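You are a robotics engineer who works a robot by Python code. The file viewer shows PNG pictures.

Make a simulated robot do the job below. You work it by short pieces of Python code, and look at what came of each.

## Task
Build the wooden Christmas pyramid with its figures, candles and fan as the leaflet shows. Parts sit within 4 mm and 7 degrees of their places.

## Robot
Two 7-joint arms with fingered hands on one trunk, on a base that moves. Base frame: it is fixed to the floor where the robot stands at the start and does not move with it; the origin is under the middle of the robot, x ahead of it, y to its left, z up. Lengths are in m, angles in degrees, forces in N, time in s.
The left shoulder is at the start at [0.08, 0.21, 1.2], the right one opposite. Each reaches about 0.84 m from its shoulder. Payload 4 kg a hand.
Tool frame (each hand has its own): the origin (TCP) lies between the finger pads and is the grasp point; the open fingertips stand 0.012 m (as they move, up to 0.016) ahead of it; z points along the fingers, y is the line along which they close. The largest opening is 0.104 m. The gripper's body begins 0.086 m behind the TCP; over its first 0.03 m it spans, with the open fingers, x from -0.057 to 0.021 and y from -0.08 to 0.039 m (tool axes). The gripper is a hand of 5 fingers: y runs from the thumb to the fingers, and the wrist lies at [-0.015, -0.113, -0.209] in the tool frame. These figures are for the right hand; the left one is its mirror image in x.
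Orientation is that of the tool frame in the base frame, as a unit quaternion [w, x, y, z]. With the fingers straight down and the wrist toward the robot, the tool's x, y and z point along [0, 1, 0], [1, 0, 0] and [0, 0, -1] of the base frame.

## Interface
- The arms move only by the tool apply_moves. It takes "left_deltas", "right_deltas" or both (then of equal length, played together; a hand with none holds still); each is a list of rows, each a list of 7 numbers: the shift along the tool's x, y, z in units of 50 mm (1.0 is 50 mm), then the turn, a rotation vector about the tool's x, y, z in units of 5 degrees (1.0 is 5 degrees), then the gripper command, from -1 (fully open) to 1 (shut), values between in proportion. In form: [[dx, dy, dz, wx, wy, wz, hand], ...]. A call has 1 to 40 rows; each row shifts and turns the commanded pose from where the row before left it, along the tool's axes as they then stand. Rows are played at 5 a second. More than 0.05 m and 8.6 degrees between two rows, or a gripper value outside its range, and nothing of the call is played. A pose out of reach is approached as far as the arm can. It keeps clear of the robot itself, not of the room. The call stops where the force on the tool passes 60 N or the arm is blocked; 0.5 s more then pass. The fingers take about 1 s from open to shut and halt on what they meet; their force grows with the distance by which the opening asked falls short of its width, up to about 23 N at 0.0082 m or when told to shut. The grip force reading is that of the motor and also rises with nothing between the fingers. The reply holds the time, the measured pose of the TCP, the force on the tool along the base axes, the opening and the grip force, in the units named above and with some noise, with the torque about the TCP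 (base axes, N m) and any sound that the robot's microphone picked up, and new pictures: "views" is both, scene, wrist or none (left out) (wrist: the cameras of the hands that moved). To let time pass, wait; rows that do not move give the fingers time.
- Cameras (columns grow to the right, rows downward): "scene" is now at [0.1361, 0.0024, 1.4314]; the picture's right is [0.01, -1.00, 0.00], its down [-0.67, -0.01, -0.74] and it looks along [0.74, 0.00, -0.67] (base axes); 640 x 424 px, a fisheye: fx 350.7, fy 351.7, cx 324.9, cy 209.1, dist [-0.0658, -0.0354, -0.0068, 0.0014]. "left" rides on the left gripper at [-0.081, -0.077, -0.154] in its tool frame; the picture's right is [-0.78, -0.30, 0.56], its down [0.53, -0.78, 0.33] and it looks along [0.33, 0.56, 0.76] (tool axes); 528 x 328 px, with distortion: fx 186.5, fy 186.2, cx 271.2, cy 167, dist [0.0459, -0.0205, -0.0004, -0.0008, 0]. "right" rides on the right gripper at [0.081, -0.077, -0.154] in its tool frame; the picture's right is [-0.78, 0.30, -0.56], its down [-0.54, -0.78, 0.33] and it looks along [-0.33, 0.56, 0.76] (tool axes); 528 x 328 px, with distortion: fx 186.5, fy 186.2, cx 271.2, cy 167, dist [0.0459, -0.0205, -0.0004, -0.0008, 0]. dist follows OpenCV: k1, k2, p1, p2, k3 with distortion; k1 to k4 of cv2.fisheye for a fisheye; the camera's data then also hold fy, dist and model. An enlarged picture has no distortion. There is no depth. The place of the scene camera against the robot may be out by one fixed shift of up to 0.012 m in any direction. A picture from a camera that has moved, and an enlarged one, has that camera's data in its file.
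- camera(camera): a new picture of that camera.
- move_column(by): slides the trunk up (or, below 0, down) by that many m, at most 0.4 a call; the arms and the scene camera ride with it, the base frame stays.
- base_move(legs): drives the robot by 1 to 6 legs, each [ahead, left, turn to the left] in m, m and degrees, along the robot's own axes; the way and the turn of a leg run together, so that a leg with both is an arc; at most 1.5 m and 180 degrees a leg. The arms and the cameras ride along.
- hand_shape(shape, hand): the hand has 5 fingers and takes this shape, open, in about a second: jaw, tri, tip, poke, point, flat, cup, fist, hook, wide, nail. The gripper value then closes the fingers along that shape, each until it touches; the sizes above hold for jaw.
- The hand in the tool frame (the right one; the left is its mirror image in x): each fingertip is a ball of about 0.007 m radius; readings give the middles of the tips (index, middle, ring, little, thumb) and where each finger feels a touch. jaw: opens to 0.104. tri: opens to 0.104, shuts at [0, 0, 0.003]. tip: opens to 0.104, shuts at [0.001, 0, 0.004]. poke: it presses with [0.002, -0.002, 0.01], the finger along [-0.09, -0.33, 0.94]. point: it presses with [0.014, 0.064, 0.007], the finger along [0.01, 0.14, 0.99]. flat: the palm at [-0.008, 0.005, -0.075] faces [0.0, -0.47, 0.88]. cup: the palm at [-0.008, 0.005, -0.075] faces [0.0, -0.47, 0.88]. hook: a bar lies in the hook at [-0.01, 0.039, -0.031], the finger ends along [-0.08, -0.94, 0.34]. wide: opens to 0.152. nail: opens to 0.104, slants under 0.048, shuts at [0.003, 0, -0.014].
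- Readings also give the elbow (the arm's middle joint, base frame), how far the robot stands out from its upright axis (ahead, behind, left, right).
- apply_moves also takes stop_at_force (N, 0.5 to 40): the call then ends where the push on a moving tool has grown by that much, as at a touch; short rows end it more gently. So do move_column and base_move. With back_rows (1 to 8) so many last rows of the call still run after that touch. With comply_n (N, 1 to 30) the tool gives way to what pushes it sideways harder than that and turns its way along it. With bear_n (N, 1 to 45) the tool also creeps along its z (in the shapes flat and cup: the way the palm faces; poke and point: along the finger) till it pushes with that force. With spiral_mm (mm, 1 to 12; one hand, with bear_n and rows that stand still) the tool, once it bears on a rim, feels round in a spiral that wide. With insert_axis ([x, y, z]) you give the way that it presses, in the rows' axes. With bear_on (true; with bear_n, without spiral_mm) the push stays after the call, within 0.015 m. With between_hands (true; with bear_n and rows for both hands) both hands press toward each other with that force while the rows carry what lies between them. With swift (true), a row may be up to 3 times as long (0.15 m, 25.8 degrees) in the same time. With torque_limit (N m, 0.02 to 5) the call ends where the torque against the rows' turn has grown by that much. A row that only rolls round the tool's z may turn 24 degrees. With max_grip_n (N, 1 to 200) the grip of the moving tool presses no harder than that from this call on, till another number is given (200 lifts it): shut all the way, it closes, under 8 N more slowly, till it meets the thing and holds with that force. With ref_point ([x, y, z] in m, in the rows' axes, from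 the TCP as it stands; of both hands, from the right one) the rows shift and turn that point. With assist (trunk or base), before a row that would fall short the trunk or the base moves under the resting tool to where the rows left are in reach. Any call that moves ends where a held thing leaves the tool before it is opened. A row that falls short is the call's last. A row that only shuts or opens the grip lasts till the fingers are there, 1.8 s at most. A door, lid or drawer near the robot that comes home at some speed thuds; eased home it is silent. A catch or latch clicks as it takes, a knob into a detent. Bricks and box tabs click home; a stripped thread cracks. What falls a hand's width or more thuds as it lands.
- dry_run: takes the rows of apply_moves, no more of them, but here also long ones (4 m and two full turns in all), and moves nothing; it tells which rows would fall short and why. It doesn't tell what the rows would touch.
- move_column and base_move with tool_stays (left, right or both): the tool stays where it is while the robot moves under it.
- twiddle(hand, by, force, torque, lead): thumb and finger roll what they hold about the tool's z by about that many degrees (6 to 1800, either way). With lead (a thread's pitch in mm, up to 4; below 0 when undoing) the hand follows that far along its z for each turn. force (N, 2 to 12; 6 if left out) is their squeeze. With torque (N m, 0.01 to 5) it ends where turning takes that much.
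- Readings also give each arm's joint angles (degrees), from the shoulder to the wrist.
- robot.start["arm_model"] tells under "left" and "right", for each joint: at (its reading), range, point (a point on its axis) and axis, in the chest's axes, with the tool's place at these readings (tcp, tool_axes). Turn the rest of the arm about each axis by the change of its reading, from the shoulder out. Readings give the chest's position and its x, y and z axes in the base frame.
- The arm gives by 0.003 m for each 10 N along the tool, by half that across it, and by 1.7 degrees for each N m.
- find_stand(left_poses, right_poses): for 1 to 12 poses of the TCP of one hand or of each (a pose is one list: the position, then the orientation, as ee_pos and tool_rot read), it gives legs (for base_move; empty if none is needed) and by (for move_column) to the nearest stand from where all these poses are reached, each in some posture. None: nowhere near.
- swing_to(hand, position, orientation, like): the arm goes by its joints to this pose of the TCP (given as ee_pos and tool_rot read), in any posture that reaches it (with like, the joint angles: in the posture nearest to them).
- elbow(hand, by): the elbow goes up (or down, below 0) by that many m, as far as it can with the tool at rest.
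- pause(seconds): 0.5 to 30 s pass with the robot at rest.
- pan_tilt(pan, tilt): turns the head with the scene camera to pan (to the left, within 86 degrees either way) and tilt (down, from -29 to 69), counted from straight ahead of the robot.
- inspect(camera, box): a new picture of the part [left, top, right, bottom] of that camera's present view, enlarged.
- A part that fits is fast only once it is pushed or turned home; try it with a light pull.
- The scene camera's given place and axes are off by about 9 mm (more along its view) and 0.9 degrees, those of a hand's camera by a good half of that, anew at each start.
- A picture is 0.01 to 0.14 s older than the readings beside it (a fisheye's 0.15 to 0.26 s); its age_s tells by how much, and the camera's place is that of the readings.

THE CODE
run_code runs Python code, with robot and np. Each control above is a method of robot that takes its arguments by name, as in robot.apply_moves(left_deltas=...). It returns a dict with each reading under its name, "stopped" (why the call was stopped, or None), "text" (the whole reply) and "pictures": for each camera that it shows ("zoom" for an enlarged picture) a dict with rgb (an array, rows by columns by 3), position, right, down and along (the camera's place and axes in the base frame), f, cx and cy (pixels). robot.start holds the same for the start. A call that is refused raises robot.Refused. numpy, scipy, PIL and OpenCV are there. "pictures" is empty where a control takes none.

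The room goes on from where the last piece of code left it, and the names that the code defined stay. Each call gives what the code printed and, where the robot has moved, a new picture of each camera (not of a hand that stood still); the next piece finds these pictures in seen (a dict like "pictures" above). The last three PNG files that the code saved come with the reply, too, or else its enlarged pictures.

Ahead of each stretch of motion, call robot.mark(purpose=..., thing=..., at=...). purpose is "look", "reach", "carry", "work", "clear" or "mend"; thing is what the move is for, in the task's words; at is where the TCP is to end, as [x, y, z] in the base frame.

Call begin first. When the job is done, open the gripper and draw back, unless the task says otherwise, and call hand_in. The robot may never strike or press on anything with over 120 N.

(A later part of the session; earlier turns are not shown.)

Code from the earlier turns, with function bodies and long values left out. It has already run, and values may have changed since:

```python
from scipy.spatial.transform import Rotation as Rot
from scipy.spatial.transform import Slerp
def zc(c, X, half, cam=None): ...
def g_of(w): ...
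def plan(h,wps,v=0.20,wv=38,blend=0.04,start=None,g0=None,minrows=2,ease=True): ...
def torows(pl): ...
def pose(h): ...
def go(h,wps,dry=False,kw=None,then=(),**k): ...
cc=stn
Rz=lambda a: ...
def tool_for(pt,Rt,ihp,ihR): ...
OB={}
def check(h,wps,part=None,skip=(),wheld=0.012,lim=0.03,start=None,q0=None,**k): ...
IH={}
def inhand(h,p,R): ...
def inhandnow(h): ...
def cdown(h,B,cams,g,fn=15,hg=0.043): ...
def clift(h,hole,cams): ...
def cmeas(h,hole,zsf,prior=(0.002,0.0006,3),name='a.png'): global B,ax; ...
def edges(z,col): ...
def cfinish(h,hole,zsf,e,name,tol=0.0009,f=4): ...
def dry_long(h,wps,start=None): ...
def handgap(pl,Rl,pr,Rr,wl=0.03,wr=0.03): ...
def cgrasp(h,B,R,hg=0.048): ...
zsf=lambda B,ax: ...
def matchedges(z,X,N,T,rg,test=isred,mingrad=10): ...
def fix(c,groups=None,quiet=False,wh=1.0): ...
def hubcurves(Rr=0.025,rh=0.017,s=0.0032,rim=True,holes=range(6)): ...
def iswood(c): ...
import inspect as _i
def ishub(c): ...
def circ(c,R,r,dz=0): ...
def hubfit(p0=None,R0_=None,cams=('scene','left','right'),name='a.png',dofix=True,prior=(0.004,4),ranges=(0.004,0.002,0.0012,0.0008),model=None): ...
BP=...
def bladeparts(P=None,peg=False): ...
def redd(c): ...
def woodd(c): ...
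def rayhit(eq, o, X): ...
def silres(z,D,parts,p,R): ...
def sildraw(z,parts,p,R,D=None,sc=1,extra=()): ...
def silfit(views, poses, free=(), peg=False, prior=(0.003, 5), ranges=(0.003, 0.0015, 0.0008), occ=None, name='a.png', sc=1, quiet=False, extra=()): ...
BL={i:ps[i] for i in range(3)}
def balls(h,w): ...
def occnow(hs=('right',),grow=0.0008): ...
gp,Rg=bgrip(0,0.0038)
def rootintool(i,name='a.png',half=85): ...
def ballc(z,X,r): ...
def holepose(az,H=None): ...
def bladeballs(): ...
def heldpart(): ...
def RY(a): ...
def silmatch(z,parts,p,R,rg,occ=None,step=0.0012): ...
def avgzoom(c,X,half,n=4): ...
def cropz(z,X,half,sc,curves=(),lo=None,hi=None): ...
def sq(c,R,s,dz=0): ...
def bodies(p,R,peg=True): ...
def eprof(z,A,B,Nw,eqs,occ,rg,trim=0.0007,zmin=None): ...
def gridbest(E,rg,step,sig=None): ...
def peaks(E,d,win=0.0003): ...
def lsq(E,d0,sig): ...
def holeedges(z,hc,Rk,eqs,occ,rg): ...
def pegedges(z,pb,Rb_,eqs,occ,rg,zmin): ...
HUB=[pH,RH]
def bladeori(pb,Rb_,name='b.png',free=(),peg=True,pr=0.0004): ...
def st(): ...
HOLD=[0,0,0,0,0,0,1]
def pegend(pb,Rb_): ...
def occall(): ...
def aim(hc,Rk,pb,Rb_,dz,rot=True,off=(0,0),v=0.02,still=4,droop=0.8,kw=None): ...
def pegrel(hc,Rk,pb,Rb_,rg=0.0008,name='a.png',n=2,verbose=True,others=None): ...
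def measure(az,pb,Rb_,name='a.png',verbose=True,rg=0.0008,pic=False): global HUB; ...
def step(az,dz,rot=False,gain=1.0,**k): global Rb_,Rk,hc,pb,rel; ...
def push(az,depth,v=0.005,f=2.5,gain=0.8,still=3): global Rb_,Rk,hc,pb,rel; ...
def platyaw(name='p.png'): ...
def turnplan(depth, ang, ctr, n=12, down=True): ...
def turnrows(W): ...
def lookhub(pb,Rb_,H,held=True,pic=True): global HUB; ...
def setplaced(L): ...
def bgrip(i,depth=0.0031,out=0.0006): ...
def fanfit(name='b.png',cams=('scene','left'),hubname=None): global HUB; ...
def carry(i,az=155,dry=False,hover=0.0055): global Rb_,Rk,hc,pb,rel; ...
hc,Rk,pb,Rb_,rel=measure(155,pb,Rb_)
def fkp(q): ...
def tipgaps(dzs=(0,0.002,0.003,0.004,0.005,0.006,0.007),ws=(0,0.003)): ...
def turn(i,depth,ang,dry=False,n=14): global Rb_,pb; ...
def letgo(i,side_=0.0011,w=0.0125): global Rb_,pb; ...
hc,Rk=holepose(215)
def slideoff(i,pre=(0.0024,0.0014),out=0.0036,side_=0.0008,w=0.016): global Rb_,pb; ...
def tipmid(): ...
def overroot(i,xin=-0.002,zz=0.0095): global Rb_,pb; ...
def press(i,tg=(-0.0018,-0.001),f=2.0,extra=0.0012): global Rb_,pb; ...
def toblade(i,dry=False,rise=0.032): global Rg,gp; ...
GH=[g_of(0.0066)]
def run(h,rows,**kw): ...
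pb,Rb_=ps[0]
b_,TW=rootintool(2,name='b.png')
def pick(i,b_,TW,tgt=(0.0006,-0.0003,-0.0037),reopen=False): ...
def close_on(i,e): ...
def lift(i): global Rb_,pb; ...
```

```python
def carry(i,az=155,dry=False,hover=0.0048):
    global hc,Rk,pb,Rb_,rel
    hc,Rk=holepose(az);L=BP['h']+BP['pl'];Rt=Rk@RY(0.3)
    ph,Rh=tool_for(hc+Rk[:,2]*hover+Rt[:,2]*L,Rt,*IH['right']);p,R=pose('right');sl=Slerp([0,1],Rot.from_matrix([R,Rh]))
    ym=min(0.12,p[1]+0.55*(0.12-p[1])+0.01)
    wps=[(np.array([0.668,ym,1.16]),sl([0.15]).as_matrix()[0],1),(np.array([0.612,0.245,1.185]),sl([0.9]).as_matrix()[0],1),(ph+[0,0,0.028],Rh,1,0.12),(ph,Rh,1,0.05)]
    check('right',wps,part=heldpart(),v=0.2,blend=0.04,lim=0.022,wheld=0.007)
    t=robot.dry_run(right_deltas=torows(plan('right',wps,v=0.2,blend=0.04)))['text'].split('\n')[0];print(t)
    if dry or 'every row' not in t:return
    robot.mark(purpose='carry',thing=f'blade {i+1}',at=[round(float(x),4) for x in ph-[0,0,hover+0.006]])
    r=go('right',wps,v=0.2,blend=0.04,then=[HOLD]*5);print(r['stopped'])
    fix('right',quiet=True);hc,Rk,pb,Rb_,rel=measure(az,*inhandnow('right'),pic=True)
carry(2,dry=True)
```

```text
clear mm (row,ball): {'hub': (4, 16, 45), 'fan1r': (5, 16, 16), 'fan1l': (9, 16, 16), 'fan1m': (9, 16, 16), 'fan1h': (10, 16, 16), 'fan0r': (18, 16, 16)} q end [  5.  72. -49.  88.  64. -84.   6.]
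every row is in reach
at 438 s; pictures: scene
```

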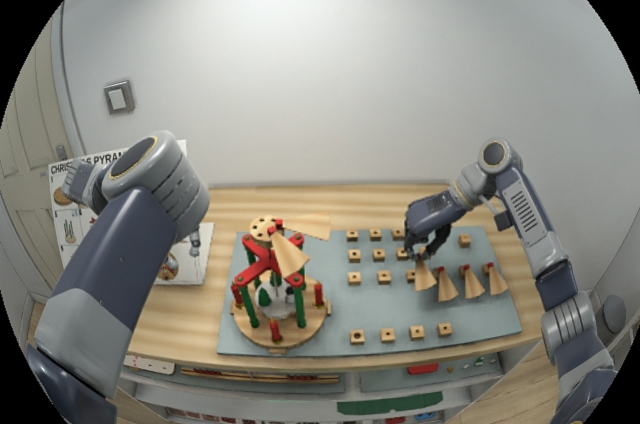

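```python
carry(2)
```

```text
clear mm (row,ball): {'hub': (4, 16, 45), 'fan1r': (5, 16, 16), 'fan1l': (9, 16, 16), 'fan1m': (9, 16, 16), 'fan1h': (10, 16, 16), 'fan0r': (18, 16, 16)} q end [  5.  72. -49.  88.  64. -84.   6.]
every row is in reach
  >> left_mean force: [0.18, 0.02, -0.02]
  >> right_mean force: [0.1, -0.03, 0.0]
right est [0.5893 0.2849 1.14  ] meas-pred mm [-0.  -0.6 -0.7] deg [ 0.1 -0.1  0. ] F [1.0, -0.3, 0.1] T [0.01, -0.01, -0.02] w 0.0116 gf 12.3 q [  6  72 -49  89  65 -85   7] t 443.3
  touch [[0.0, 0.0061, 0.0031], None, None, None, [0.0003, -0.0037, 0.0023]] tips [[0.0013, 0.0105, 0.0027], [-0.0081, -0.0016, -0.0588], [0.0, -0.0099, 0.0021]]
None
face p [0.6058 0.2781 1.1144] tilt [-0.7 -3.7] yaw 153.5 sd [0.27 0.4  0.24] [0.46 0.71 1.12] inl [(5, 5), (90, 92), (17, 18)]
blade 0 [0.5909 0.2856 1.1418] az/droop/roll [153.9  -0.7  -6.7] sd [0.13 0.28 0.16] [0.5 0.2 0.3]
  inl [(28, 46), (61, 98), (39, 62), (40, 47)] {}
  hole [0.1  0.02 0.02] s+x:0.01 s-y:0.13 s-x:0.05 s+y:-0.04 l+x:0.13 l-y:-0.00 l-x:-0.08 l+y:0.04 r+x:-0.08 r-y:-0.07 r+y:0.25
  peg  [0.17 0.02 0.01] sb13:-0.04 lv33:0.12 lb23:0.29 lb02:-0.01 lv00:0.06 rb23:-0.21
peg end in hole frame mm [ 0.02 -3.01  4.51] sd [0.09 0.11 0.07] yaw/droop/roll [ 0.4  0.3 -3. ]
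at 443 s; pictures: scene, right, c.png, b.png, a.png
```

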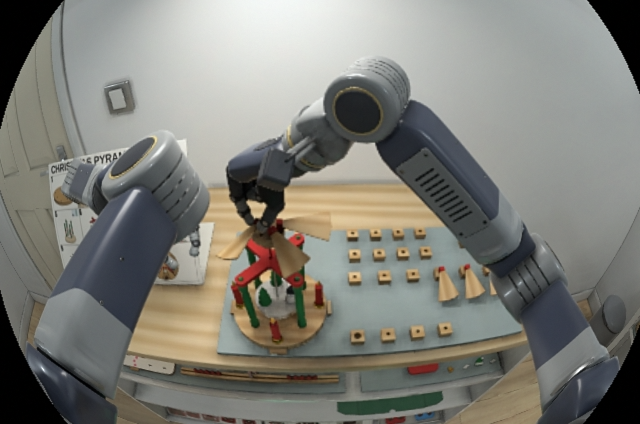

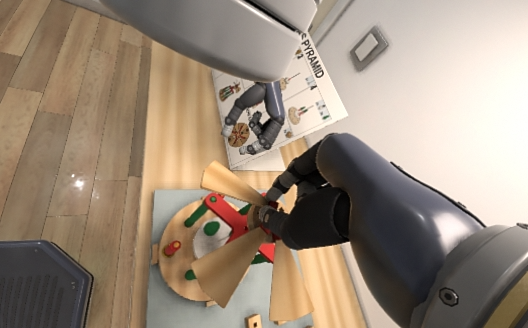

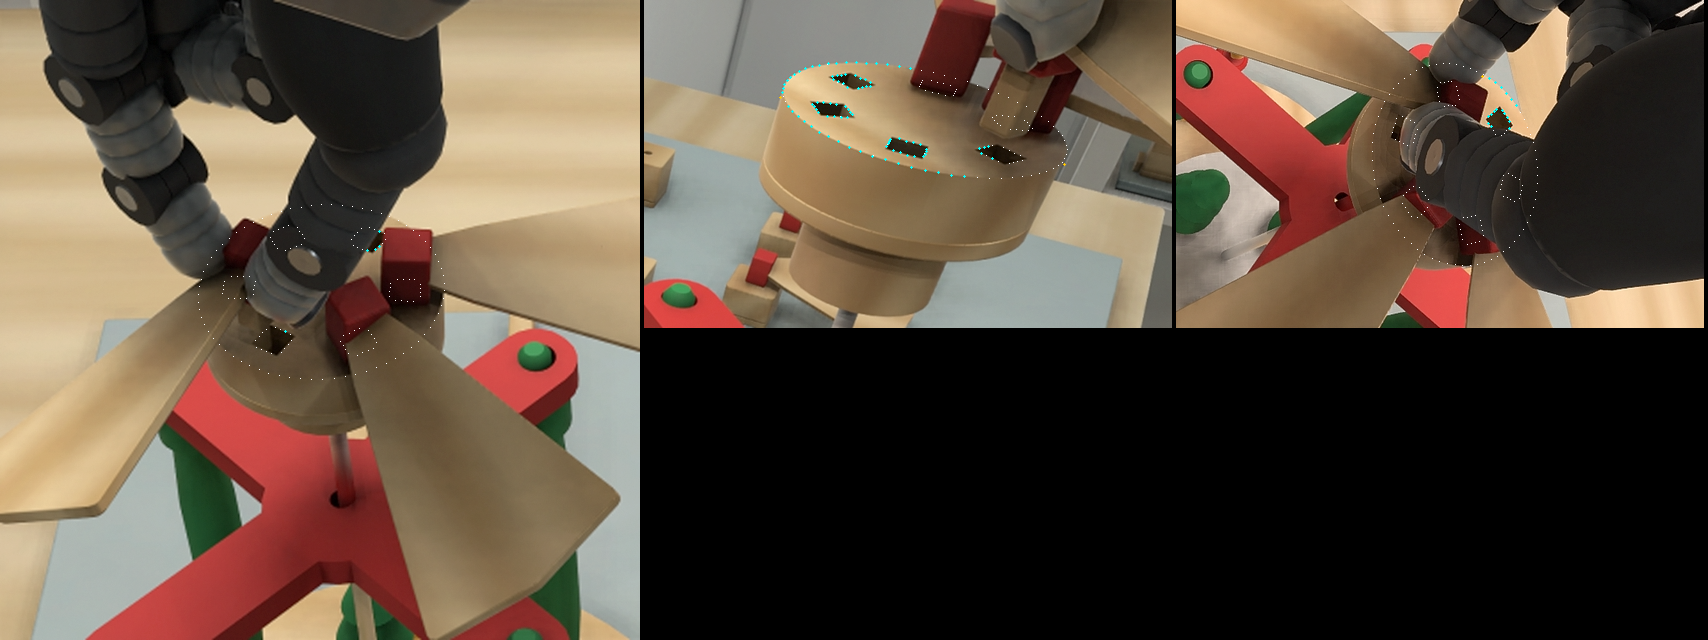

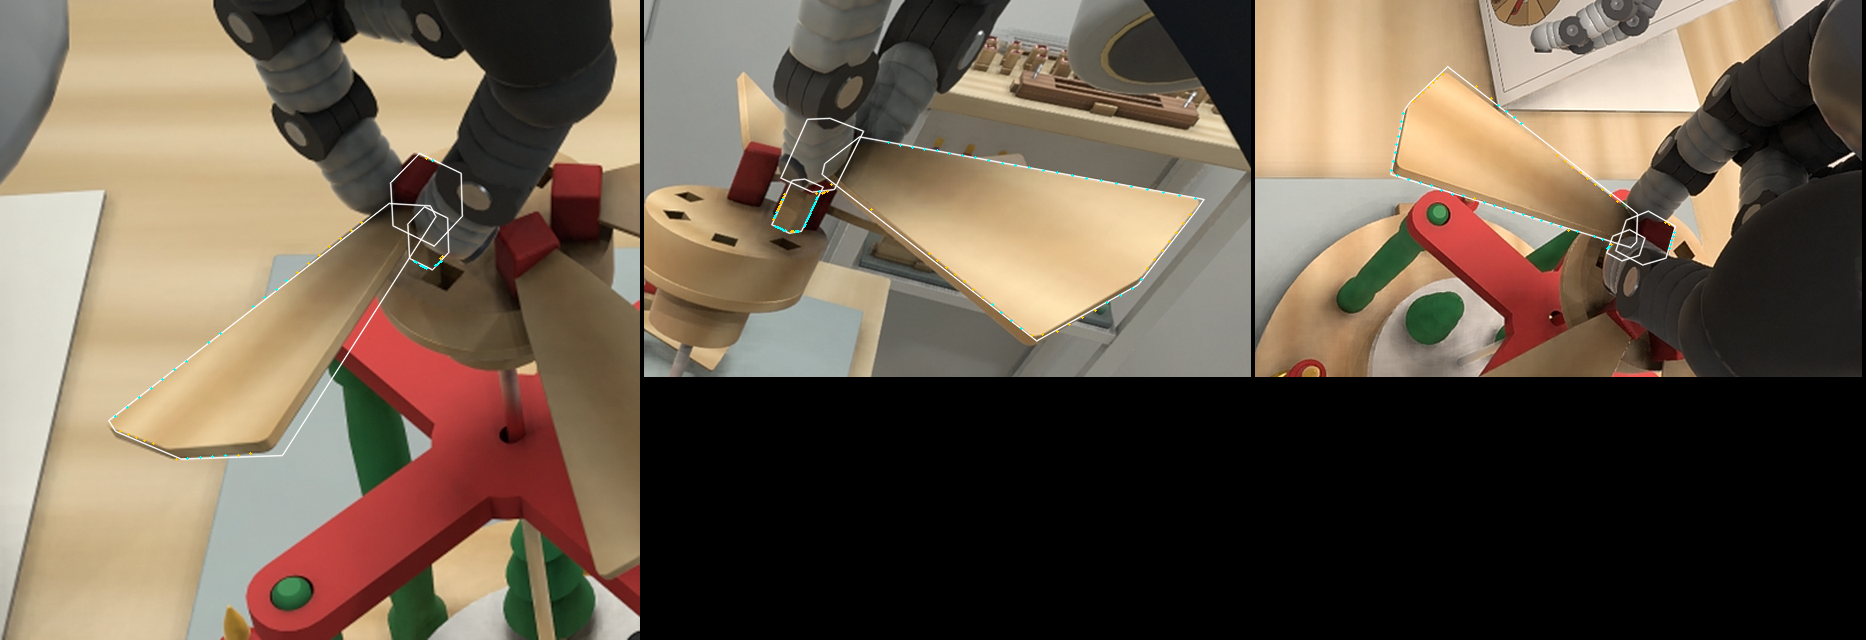

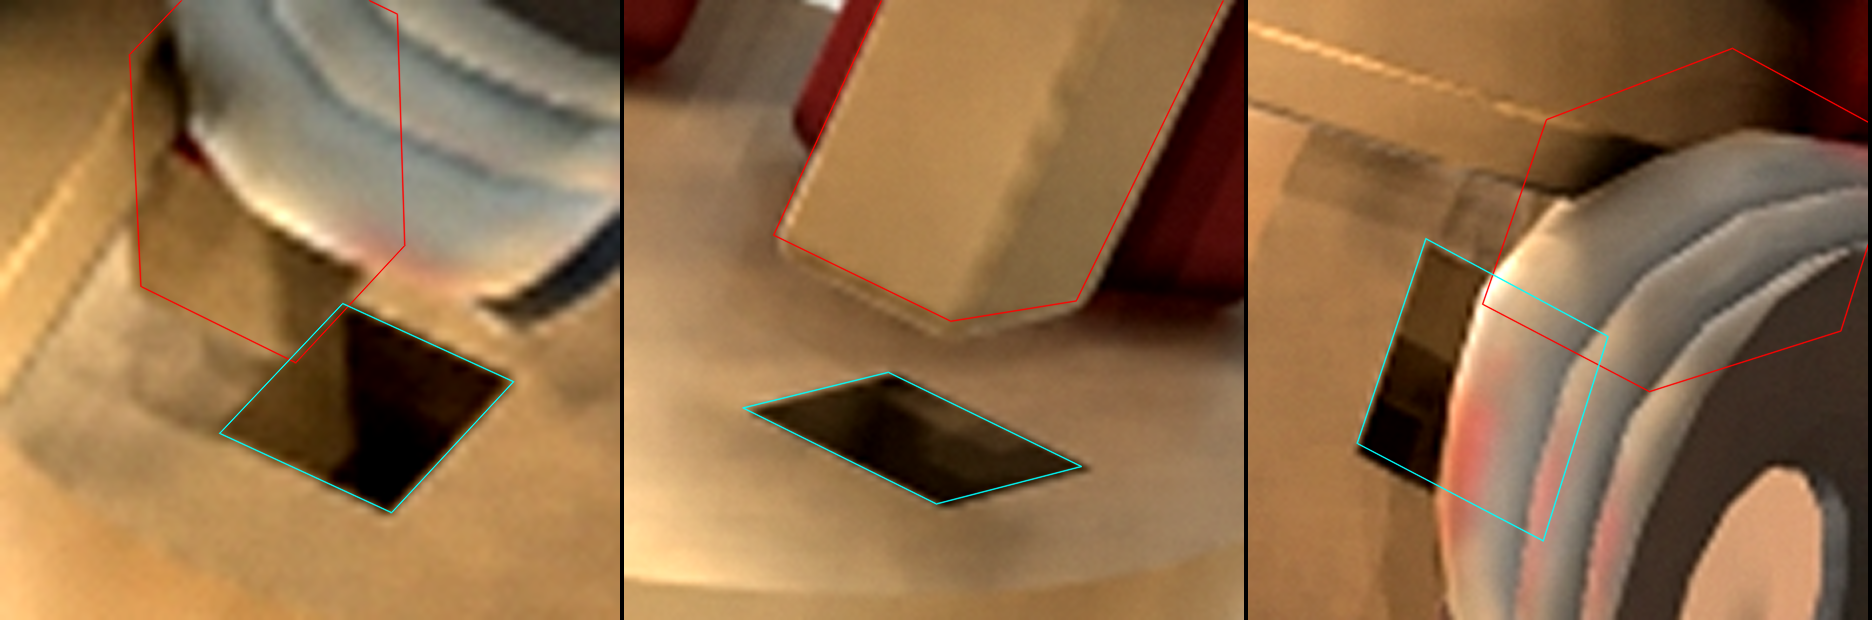

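```python
def RX(a):return Rot.from_euler('x',a,degrees=True).as_matrix()
def inliers(vw,p_,R_,peg,occ):
    pa=bladeparts(peg=peg);n=0
    for z,_ in vw:
        D=silmatch(z,pa,p_,R_,0.0005,occ);n+=int((np.abs(silres(cc(z),D,pa,p_,R_))<0.00025).sum())
    return n
def multifit(vw,pb,Rb_,peg,occ,name,starts=((0,0,0),(0.0015,0,0),(-0.0015,0,0),(0,2.5,0),(0,-2.5,0),(0,0,3),(0,0,-3)),good=None):
    best_=None
    for dy,yw,rl in starts:
        ps,_=silfit(vw,[(pb+dy*Rb_[:,1],Rb_@Rz(yw)@RX(rl))],peg=peg,prior=(0.002,(3,3,3)),occ=occ,ranges=(0.004,0.002,0.001,0.0006),name=None,quiet=True);n=inliers(vw,*ps[0],peg,occ)
        if best_ is None or n>best_[0]:best_=(n,ps[0])
        if good and n>good:break
    ps,_=silfit(vw,[best_[1]],peg=peg,prior=(0.0015,(2,2,2)),occ=occ,ranges=(0.0008,0.0005),name=name);return ps[0]
def measure(az,pb,Rb_,name='a.png',verbose=True,rg=0.0008,pic=False):
    global HUB
    for c in('scene','left','right'):fix(c,quiet=True)
    HUB=list(hubfit(*HUB,dofix=False,name='c.png' if pic else None,prior=(0.001,3),ranges=(0.002,0.001,0.0007)));hc,Rk=holepose(az)
    vw=[(zc('scene',pb+Rb_@[0.03,0,-0.01],40),0),(zc('left',pb+Rb_@[0.03,0,-0.005],75),0),(zc('right',pb+Rb_@[0.03,0,-0.005],85),0),(zc('left',pb-[0,0,0.015],26),0)]
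    pb,Rb_=multifit([v for v in vw if v[0] is not None],pb,Rb_,True,occall(),'b.png' if pic else None,good=235)
    h2,p2,rel=pegrel(hc,Rk,pb,Rb_,verbose=verbose,name=name,rg=rg);inhand('right',p2,Rb_)
    return h2,Rk,p2,Rb_,rel
for c in('scene','left','right'):fix(c)
hc,Rk,pb,Rb_,rel=measure(155,pb-0.001*Rb_[:,1],Rb_@RX(3),pic=True)
```

```text
scene fix holes 12 res 0.3 edges (181, 0.09) corr [-0.  -0.6 -0.2] [-0.05  0.03 -0.06]
left fix holes 8 res 0.19 edges (298, 0.09) corr [-0.1  0.4  0.1] [ 0.03  0.19 -0.04]
right fix holes 0 res None edges (117, 0.09) corr [ 0.6 -2.1  0.6] [ 0.09  0.01 -0.1 ]
face p [0.6058 0.2781 1.1144] tilt [-0.6 -3.8] yaw 153.5 sd [0.25 0.38 0.25] [0.46 0.76 1.06] inl [(5, 5), (87, 88), (17, 18)]
blade 0 [0.5912 0.287  1.1419] az/droop/roll [153.6  -0.2  -3.8] sd [0.12 0.2  0.14] [0.3 0.2 0.3]
  inl [(76, 78), (77, 109), (36, 52), (53, 59)] {}
  hole [ 0.09  0.   -0.05] s+x:0.01 s-y:0.09 s-x:0.09 s+y:-0.03 l+x:0.14 l-y:0.00 l-x:-0.08 l+y:0.03 r+x:-0.05 r-y:-0.07 r+y:0.23
  peg  [ 0.1  -0.02 -0.19] sb13:0.03 sb23:0.06 sv22:0.03 lv33:0.08 lb23:-0.05 lb02:0.01 lv00:0.10
peg end in hole frame mm [ 0.22 -3.16  4.27] sd [0.08 0.1  0.07] yaw/droop/roll [ 0.1  0.9 -0.1]
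at 443 s; pictures: c.png, b.png, a.png
```

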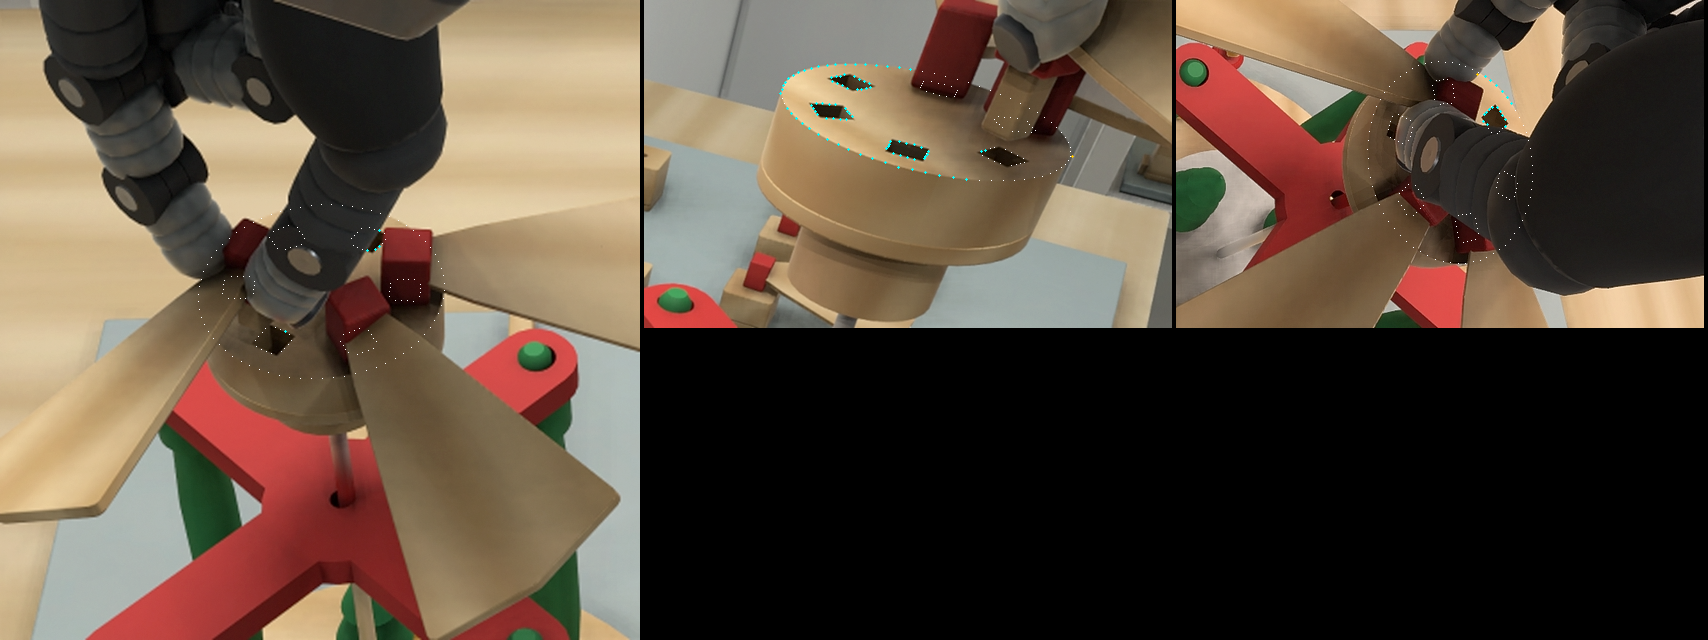

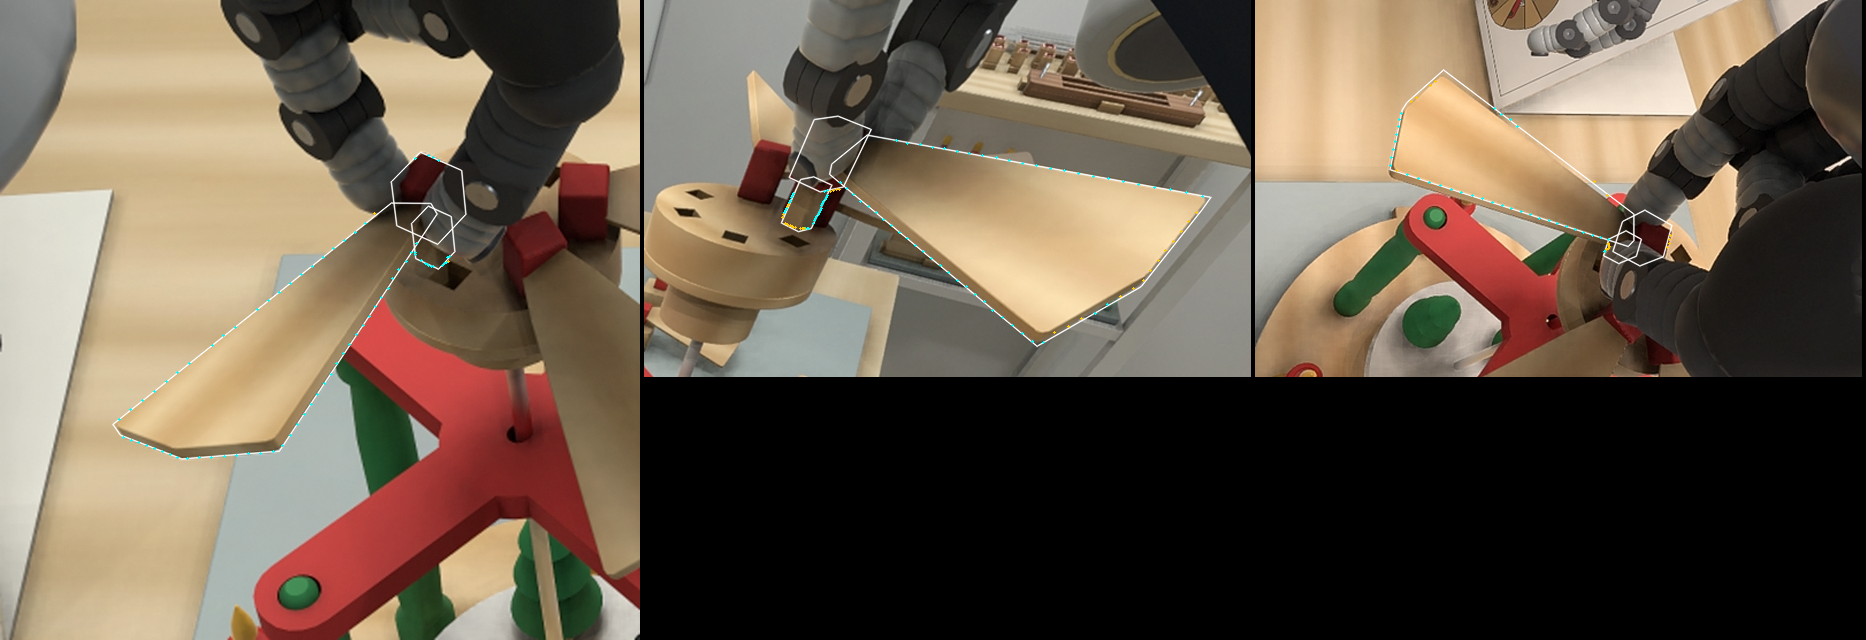

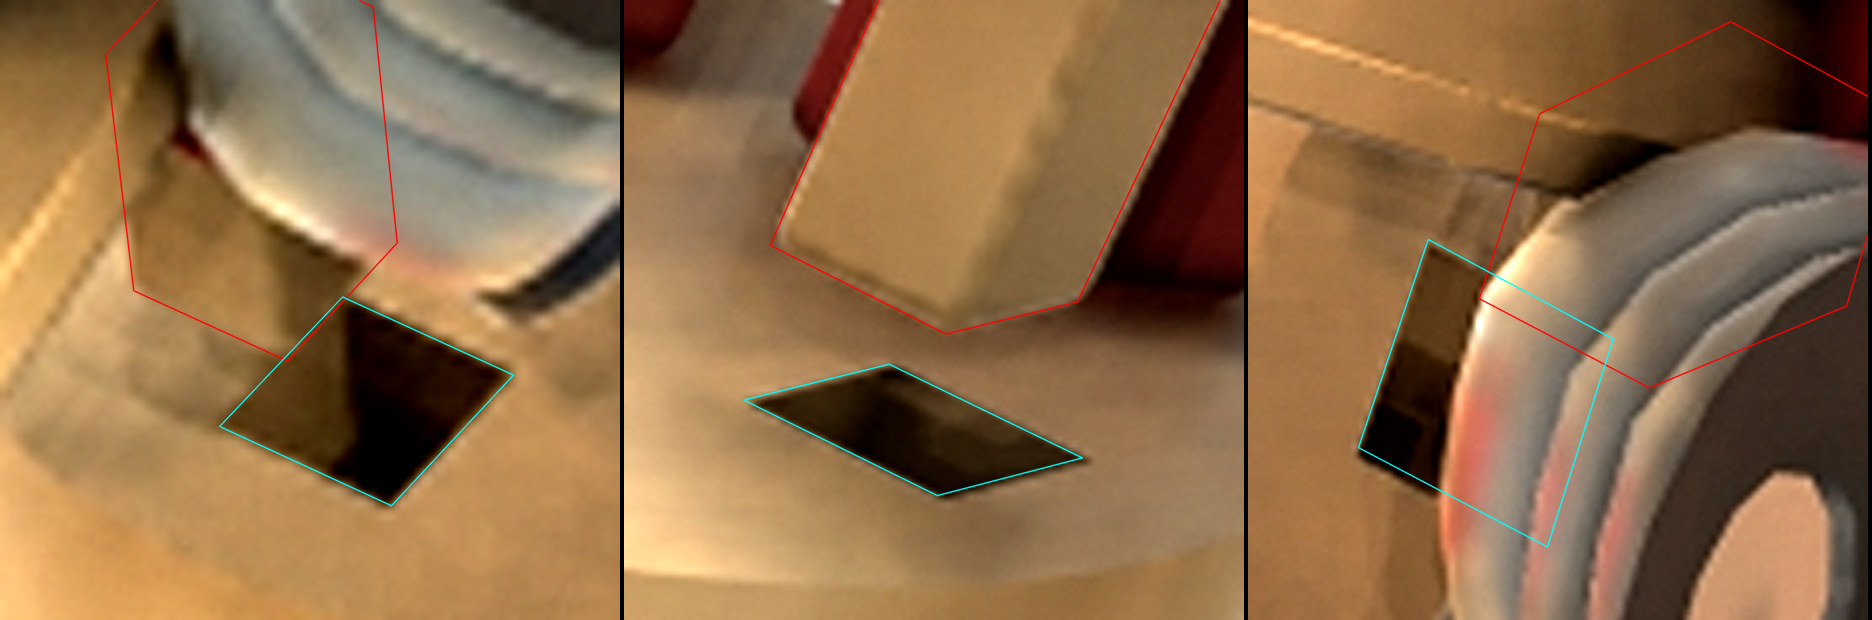

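```python
step(155,0.0014,still=3)
```

```text
>> left_mean force: [-0.07, 0.19, 0.07]
  >> right_mean force: [0.09, -0.21, -0.25]
right est [0.588  0.2826 1.1365] meas-pred mm [-0.3  1.1 -0.9] deg [0.1 0.1 0.1] F [-0.2, -0.1, 0.2] T [0.03, -0.01, 0.01] w 0.0116 gf 11.7 q [  7  71 -50  90  64 -85   7] t 444.6
  touch [[0.0006, 0.0067, 0.003], None, None, None, [0.0013, -0.0039, 0.0028]] tips [[0.0013, 0.0105, 0.0027], [-0.0081, -0.0016, -0.0588], [0.0012, -0.0093, 0.0015]]
face p [0.6058 0.2782 1.1144] tilt [-0.7 -3.8] yaw 153.2 sd [0.24 0.32 0.23] [0.47 0.78 1.05] inl [(10, 12), (86, 87), (22, 22)]
blade 0 [0.5899 0.2829 1.1373] az/droop/roll [152.2  -0.6  -3.5] sd [0.12 0.2  0.13] [0.4 0.2 0.3]
  inl [(59, 73), (99, 105), (54, 77), (51, 57)] {}
peg end in hole frame mm [ 0.18  0.4  -0.18] sd [0.1  0.18 0.09] yaw/droop/roll [-1.   0.5  0.2]
cmd [-1.18 -2.73 -3.07] peg [-1.52 -2.87 -4.73] hand [-0.72 -2.95 -4.17] tips changed True
at 445 s; pictures: scene, right, a.png
```

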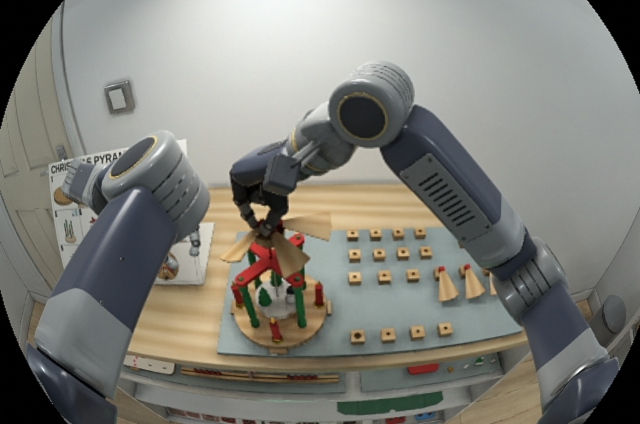

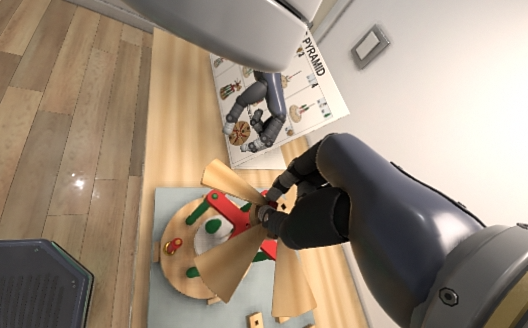

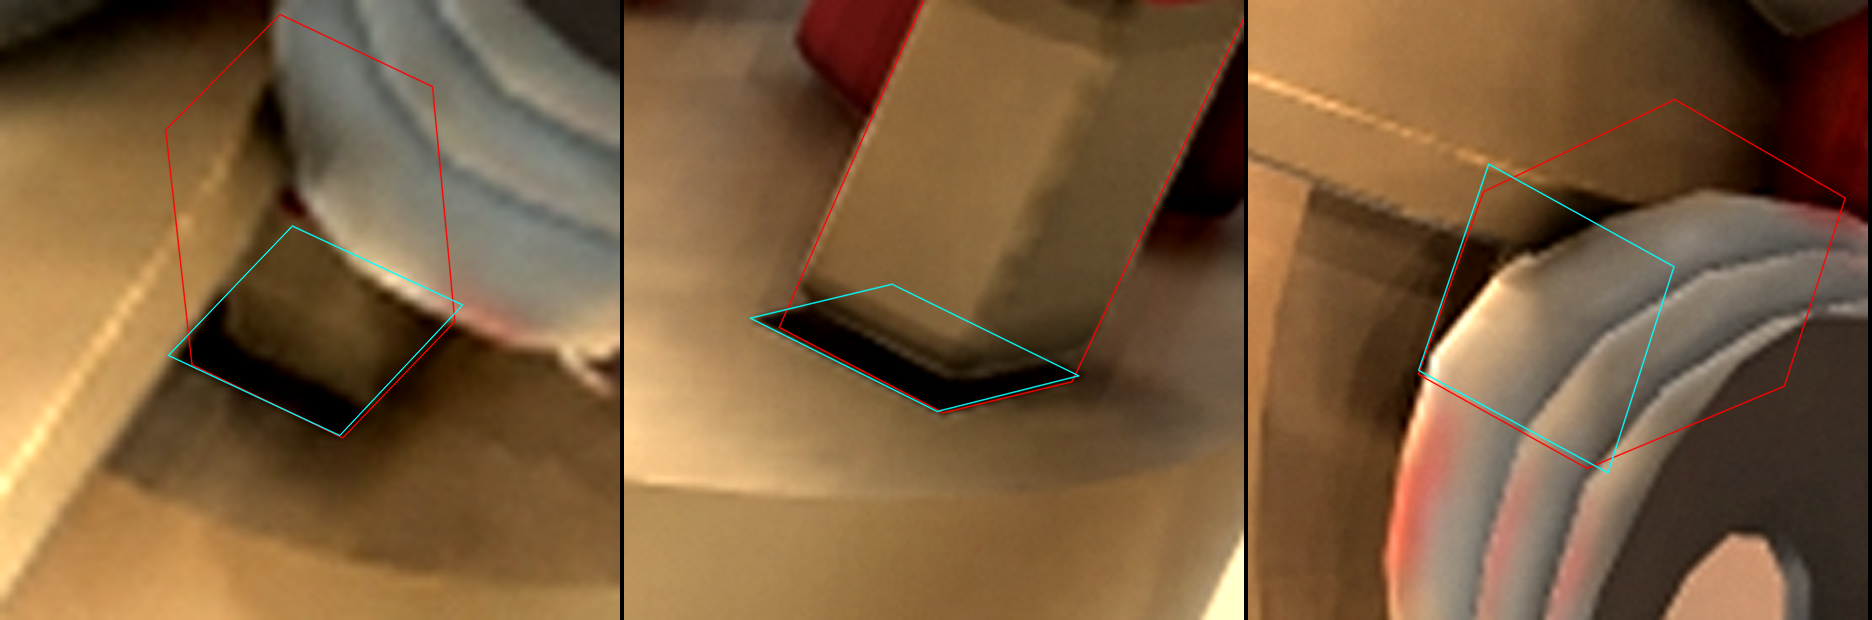

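```python
src=_i.getsource(eprof).replace("trim=0.0007,zmin=None):","trim=0.0007,zmin=None,pol=0):").replace("    Gp=np.mean(","""    lum=C.mean(2);Lin=ndi.shift(lum,(0,5),order=0,mode='nearest')[:,:-6];Lout=ndi.shift(lum,(0,-5),order=0,mode='nearest')[:,6:]
    if pol==1:G=G*np.where((Lin<Lout)&(Lin<0.55*Lout),0.0,1)
    if pol==-1:G=G*np.where(Lin>Lout,0.0,1)
    Gp=np.mean(""")
exec(src,globals())
exec(_i.getsource(pegedges).replace("0.0008,zmin)","0.0008,zmin,pol=1)"),globals())
exec(_i.getsource(holeedges).replace("rg,0.0006)","rg,0.0006,pol=-1)"),globals())
h2,p2,rel=pegrel(hc,Rk,pb+[0,0,0.0008]+0.0005*Rb_[:,1],Rb_,rg=0.0012)
```

```text
hole [-0.02 -0.04 -0.01] s+x:-0.01 l+x:0.07 l-y:-0.03 l-x:-0.03 r+x:-0.13
  peg  [ 0.33 -0.66 -0.42] sb13:-0.10 sv22:-0.10 lv33:0.19 lb23:0.05 lb02:0.02 lv00:0.05 rb23:-0.10
peg end in hole frame mm [-0.4   1.26  0.25] sd [0.1  0.17 0.09] yaw/droop/roll [-1.   0.5  0.2]
at 445 s; pictures: a.png
```

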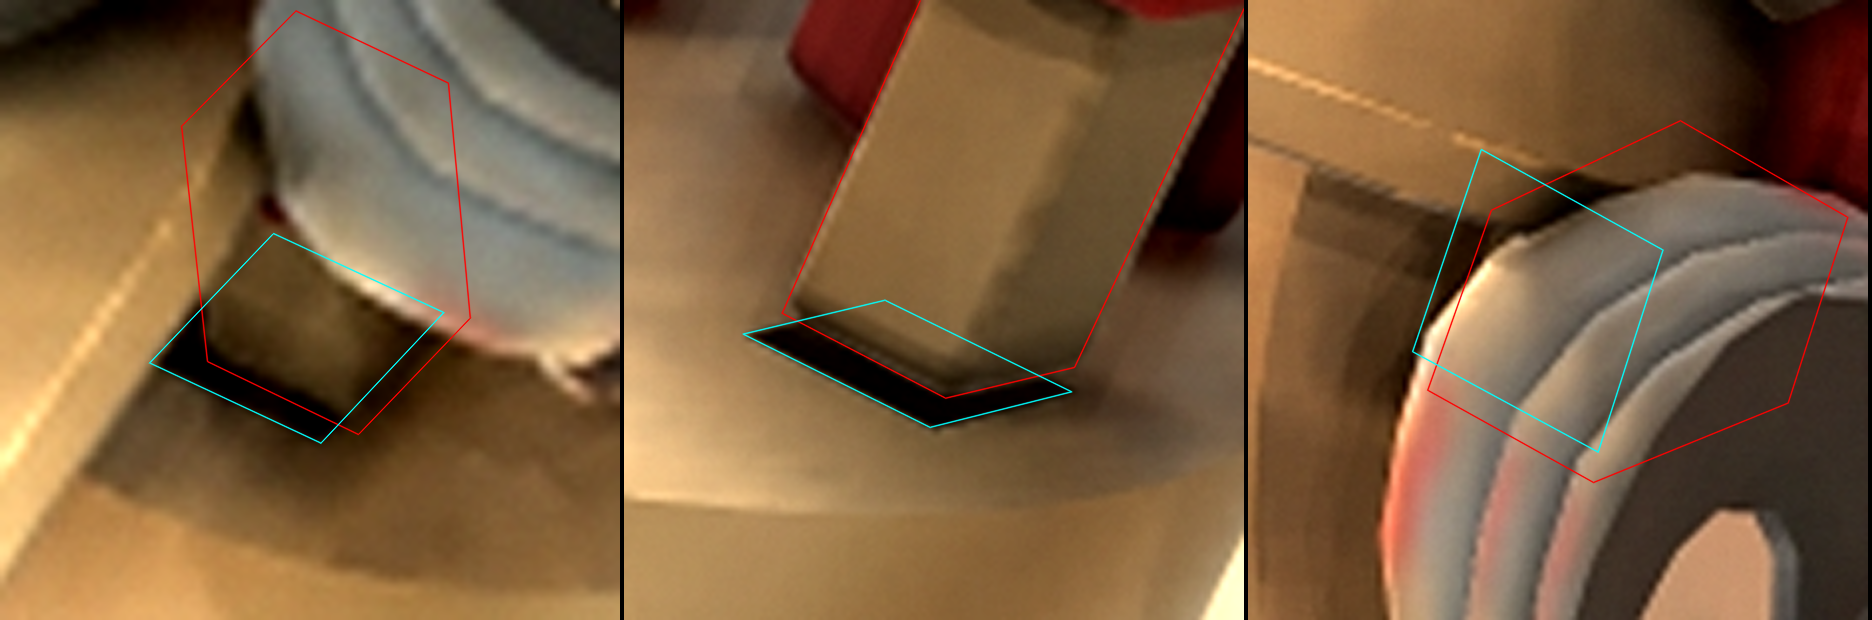

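```python
hc,pb=h2,p2
_measure=measure
def measure(az,pb,Rb_,name='a.png',verbose=True,rg=0.0011,pic=False):return _measure(az,pb,Rb_,name,verbose,rg,pic)
step(155,0.0006,still=3,gain=0.95)
```

```text
>> left_mean force: [0.4, -0.04, 0.12]
  >> right_mean force: [-0.05, 0.04, -0.09]
right est [0.5879 0.284  1.1368] meas-pred mm [-0.7  0.6 -0.4] deg [-0.   0.1 -0. ] F [1.0, 0.1, 0.4] T [0.02, -0.02, -0.01] w 0.0116 gf 12.3 q [  6  72 -50  90  64 -85   7] t 445.7
  touch [[-0.0002, 0.0059, 0.0029], None, None, None, [0.0012, -0.0034, 0.0025]] tips [[0.0013, 0.0105, 0.0027], [-0.0081, -0.0016, -0.0588], [0.0012, -0.0093, 0.0015]]
face p [0.6057 0.2782 1.1145] tilt [-0.7 -3.8] yaw 153.3 sd [0.25 0.35 0.24] [0.46 0.8  1.09] inl [(6, 6), (86, 87), (22, 24)]
blade 0 [0.5898 0.2844 1.1383] az/droop/roll [151.6  -0.9  -3.8] sd [0.11 0.17 0.12] [0.3 0.2 0.2]
  inl [(77, 78), (96, 102), (72, 76), (55, 60)] {}
peg end in hole frame mm [ 0.43 -0.04  1.05] sd [0.1  0.11 0.07] yaw/droop/roll [-1.7  0.3 -0.1]
cmd [0.19 1.21 0.44] peg [-0.23  1.56  0.99] hand [-0.06  1.82  0.93] tips changed False
at 446 s; pictures: scene, a.png
```

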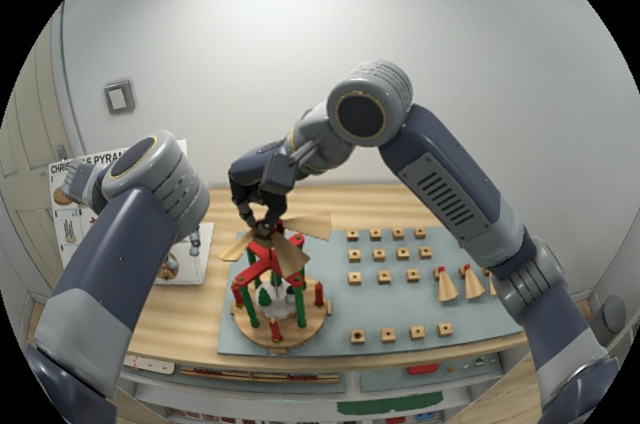

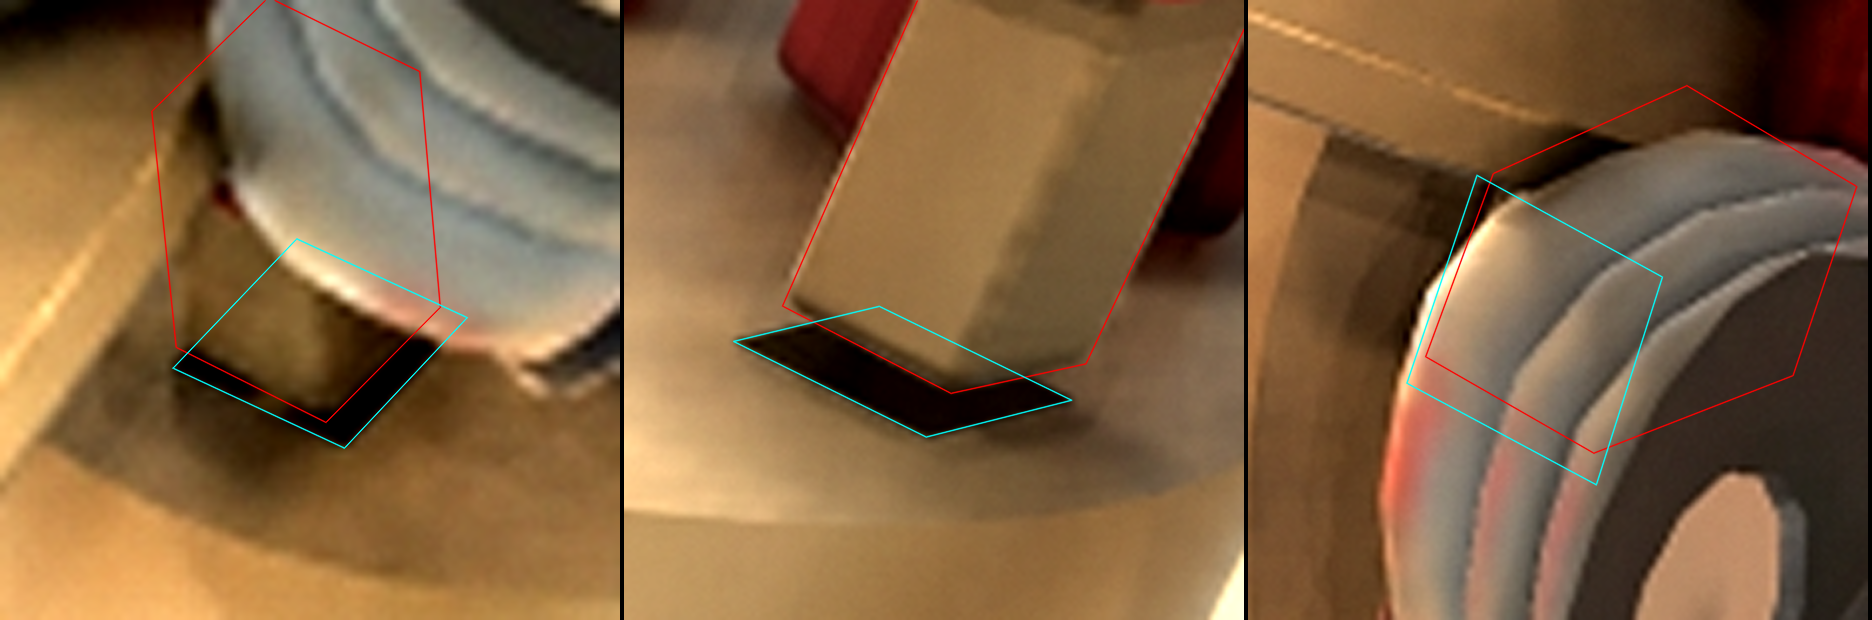

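```python
r=push(155,0.0018,v=0.007,gain=0.6)
```

```text
>> left_mean force: [-0.03, -0.02, 0.15]
  >> right_mean force: [-0.24, 0.01, 0.22]
right est [0.5881 0.2842 1.134 ] meas-pred mm [-0.2  0.4  0.1] deg [-0. -0.  0.] F [0.6, -0.1, -0.2] T [-0.01, -0.02, -0.01] w 0.0116 gf 12.2 q [  7  71 -50  90  64 -84   7] t 447.1
  touch [[0.0004, 0.0058, 0.0027], None, None, None, [0.0006, -0.0035, 0.0025]] tips [[0.0013, 0.0105, 0.0027], [-0.0081, -0.0016, -0.0588], [0.0012, -0.0093, 0.0015]]
None
face p [0.6058 0.278  1.1144] tilt [-0.6 -4. ] yaw 153.0 sd [0.25 0.32 0.24] [0.47 0.83 1.06] inl [(12, 12), (84, 85), (22, 23)]
blade 0 [0.5903 0.284  1.1355] az/droop/roll [151.4  -1.   -3.7] sd [0.12 0.2  0.17] [0.3 0.2 0.3]
  inl [(62, 64), (82, 85), (63, 68), (35, 39)] {}
peg end in hole frame mm [-0.18  0.41 -1.66] sd [0.14 0.23 0.41] yaw/droop/roll [-1.6  0.4  0. ]
cmd [ 0.25  0.05 -2.85] peg [ 0.52 -0.58 -2.79] hand [ 0.45 -0.26 -2.93]
at 447 s; pictures: scene, c.png, b.png, a.png
```

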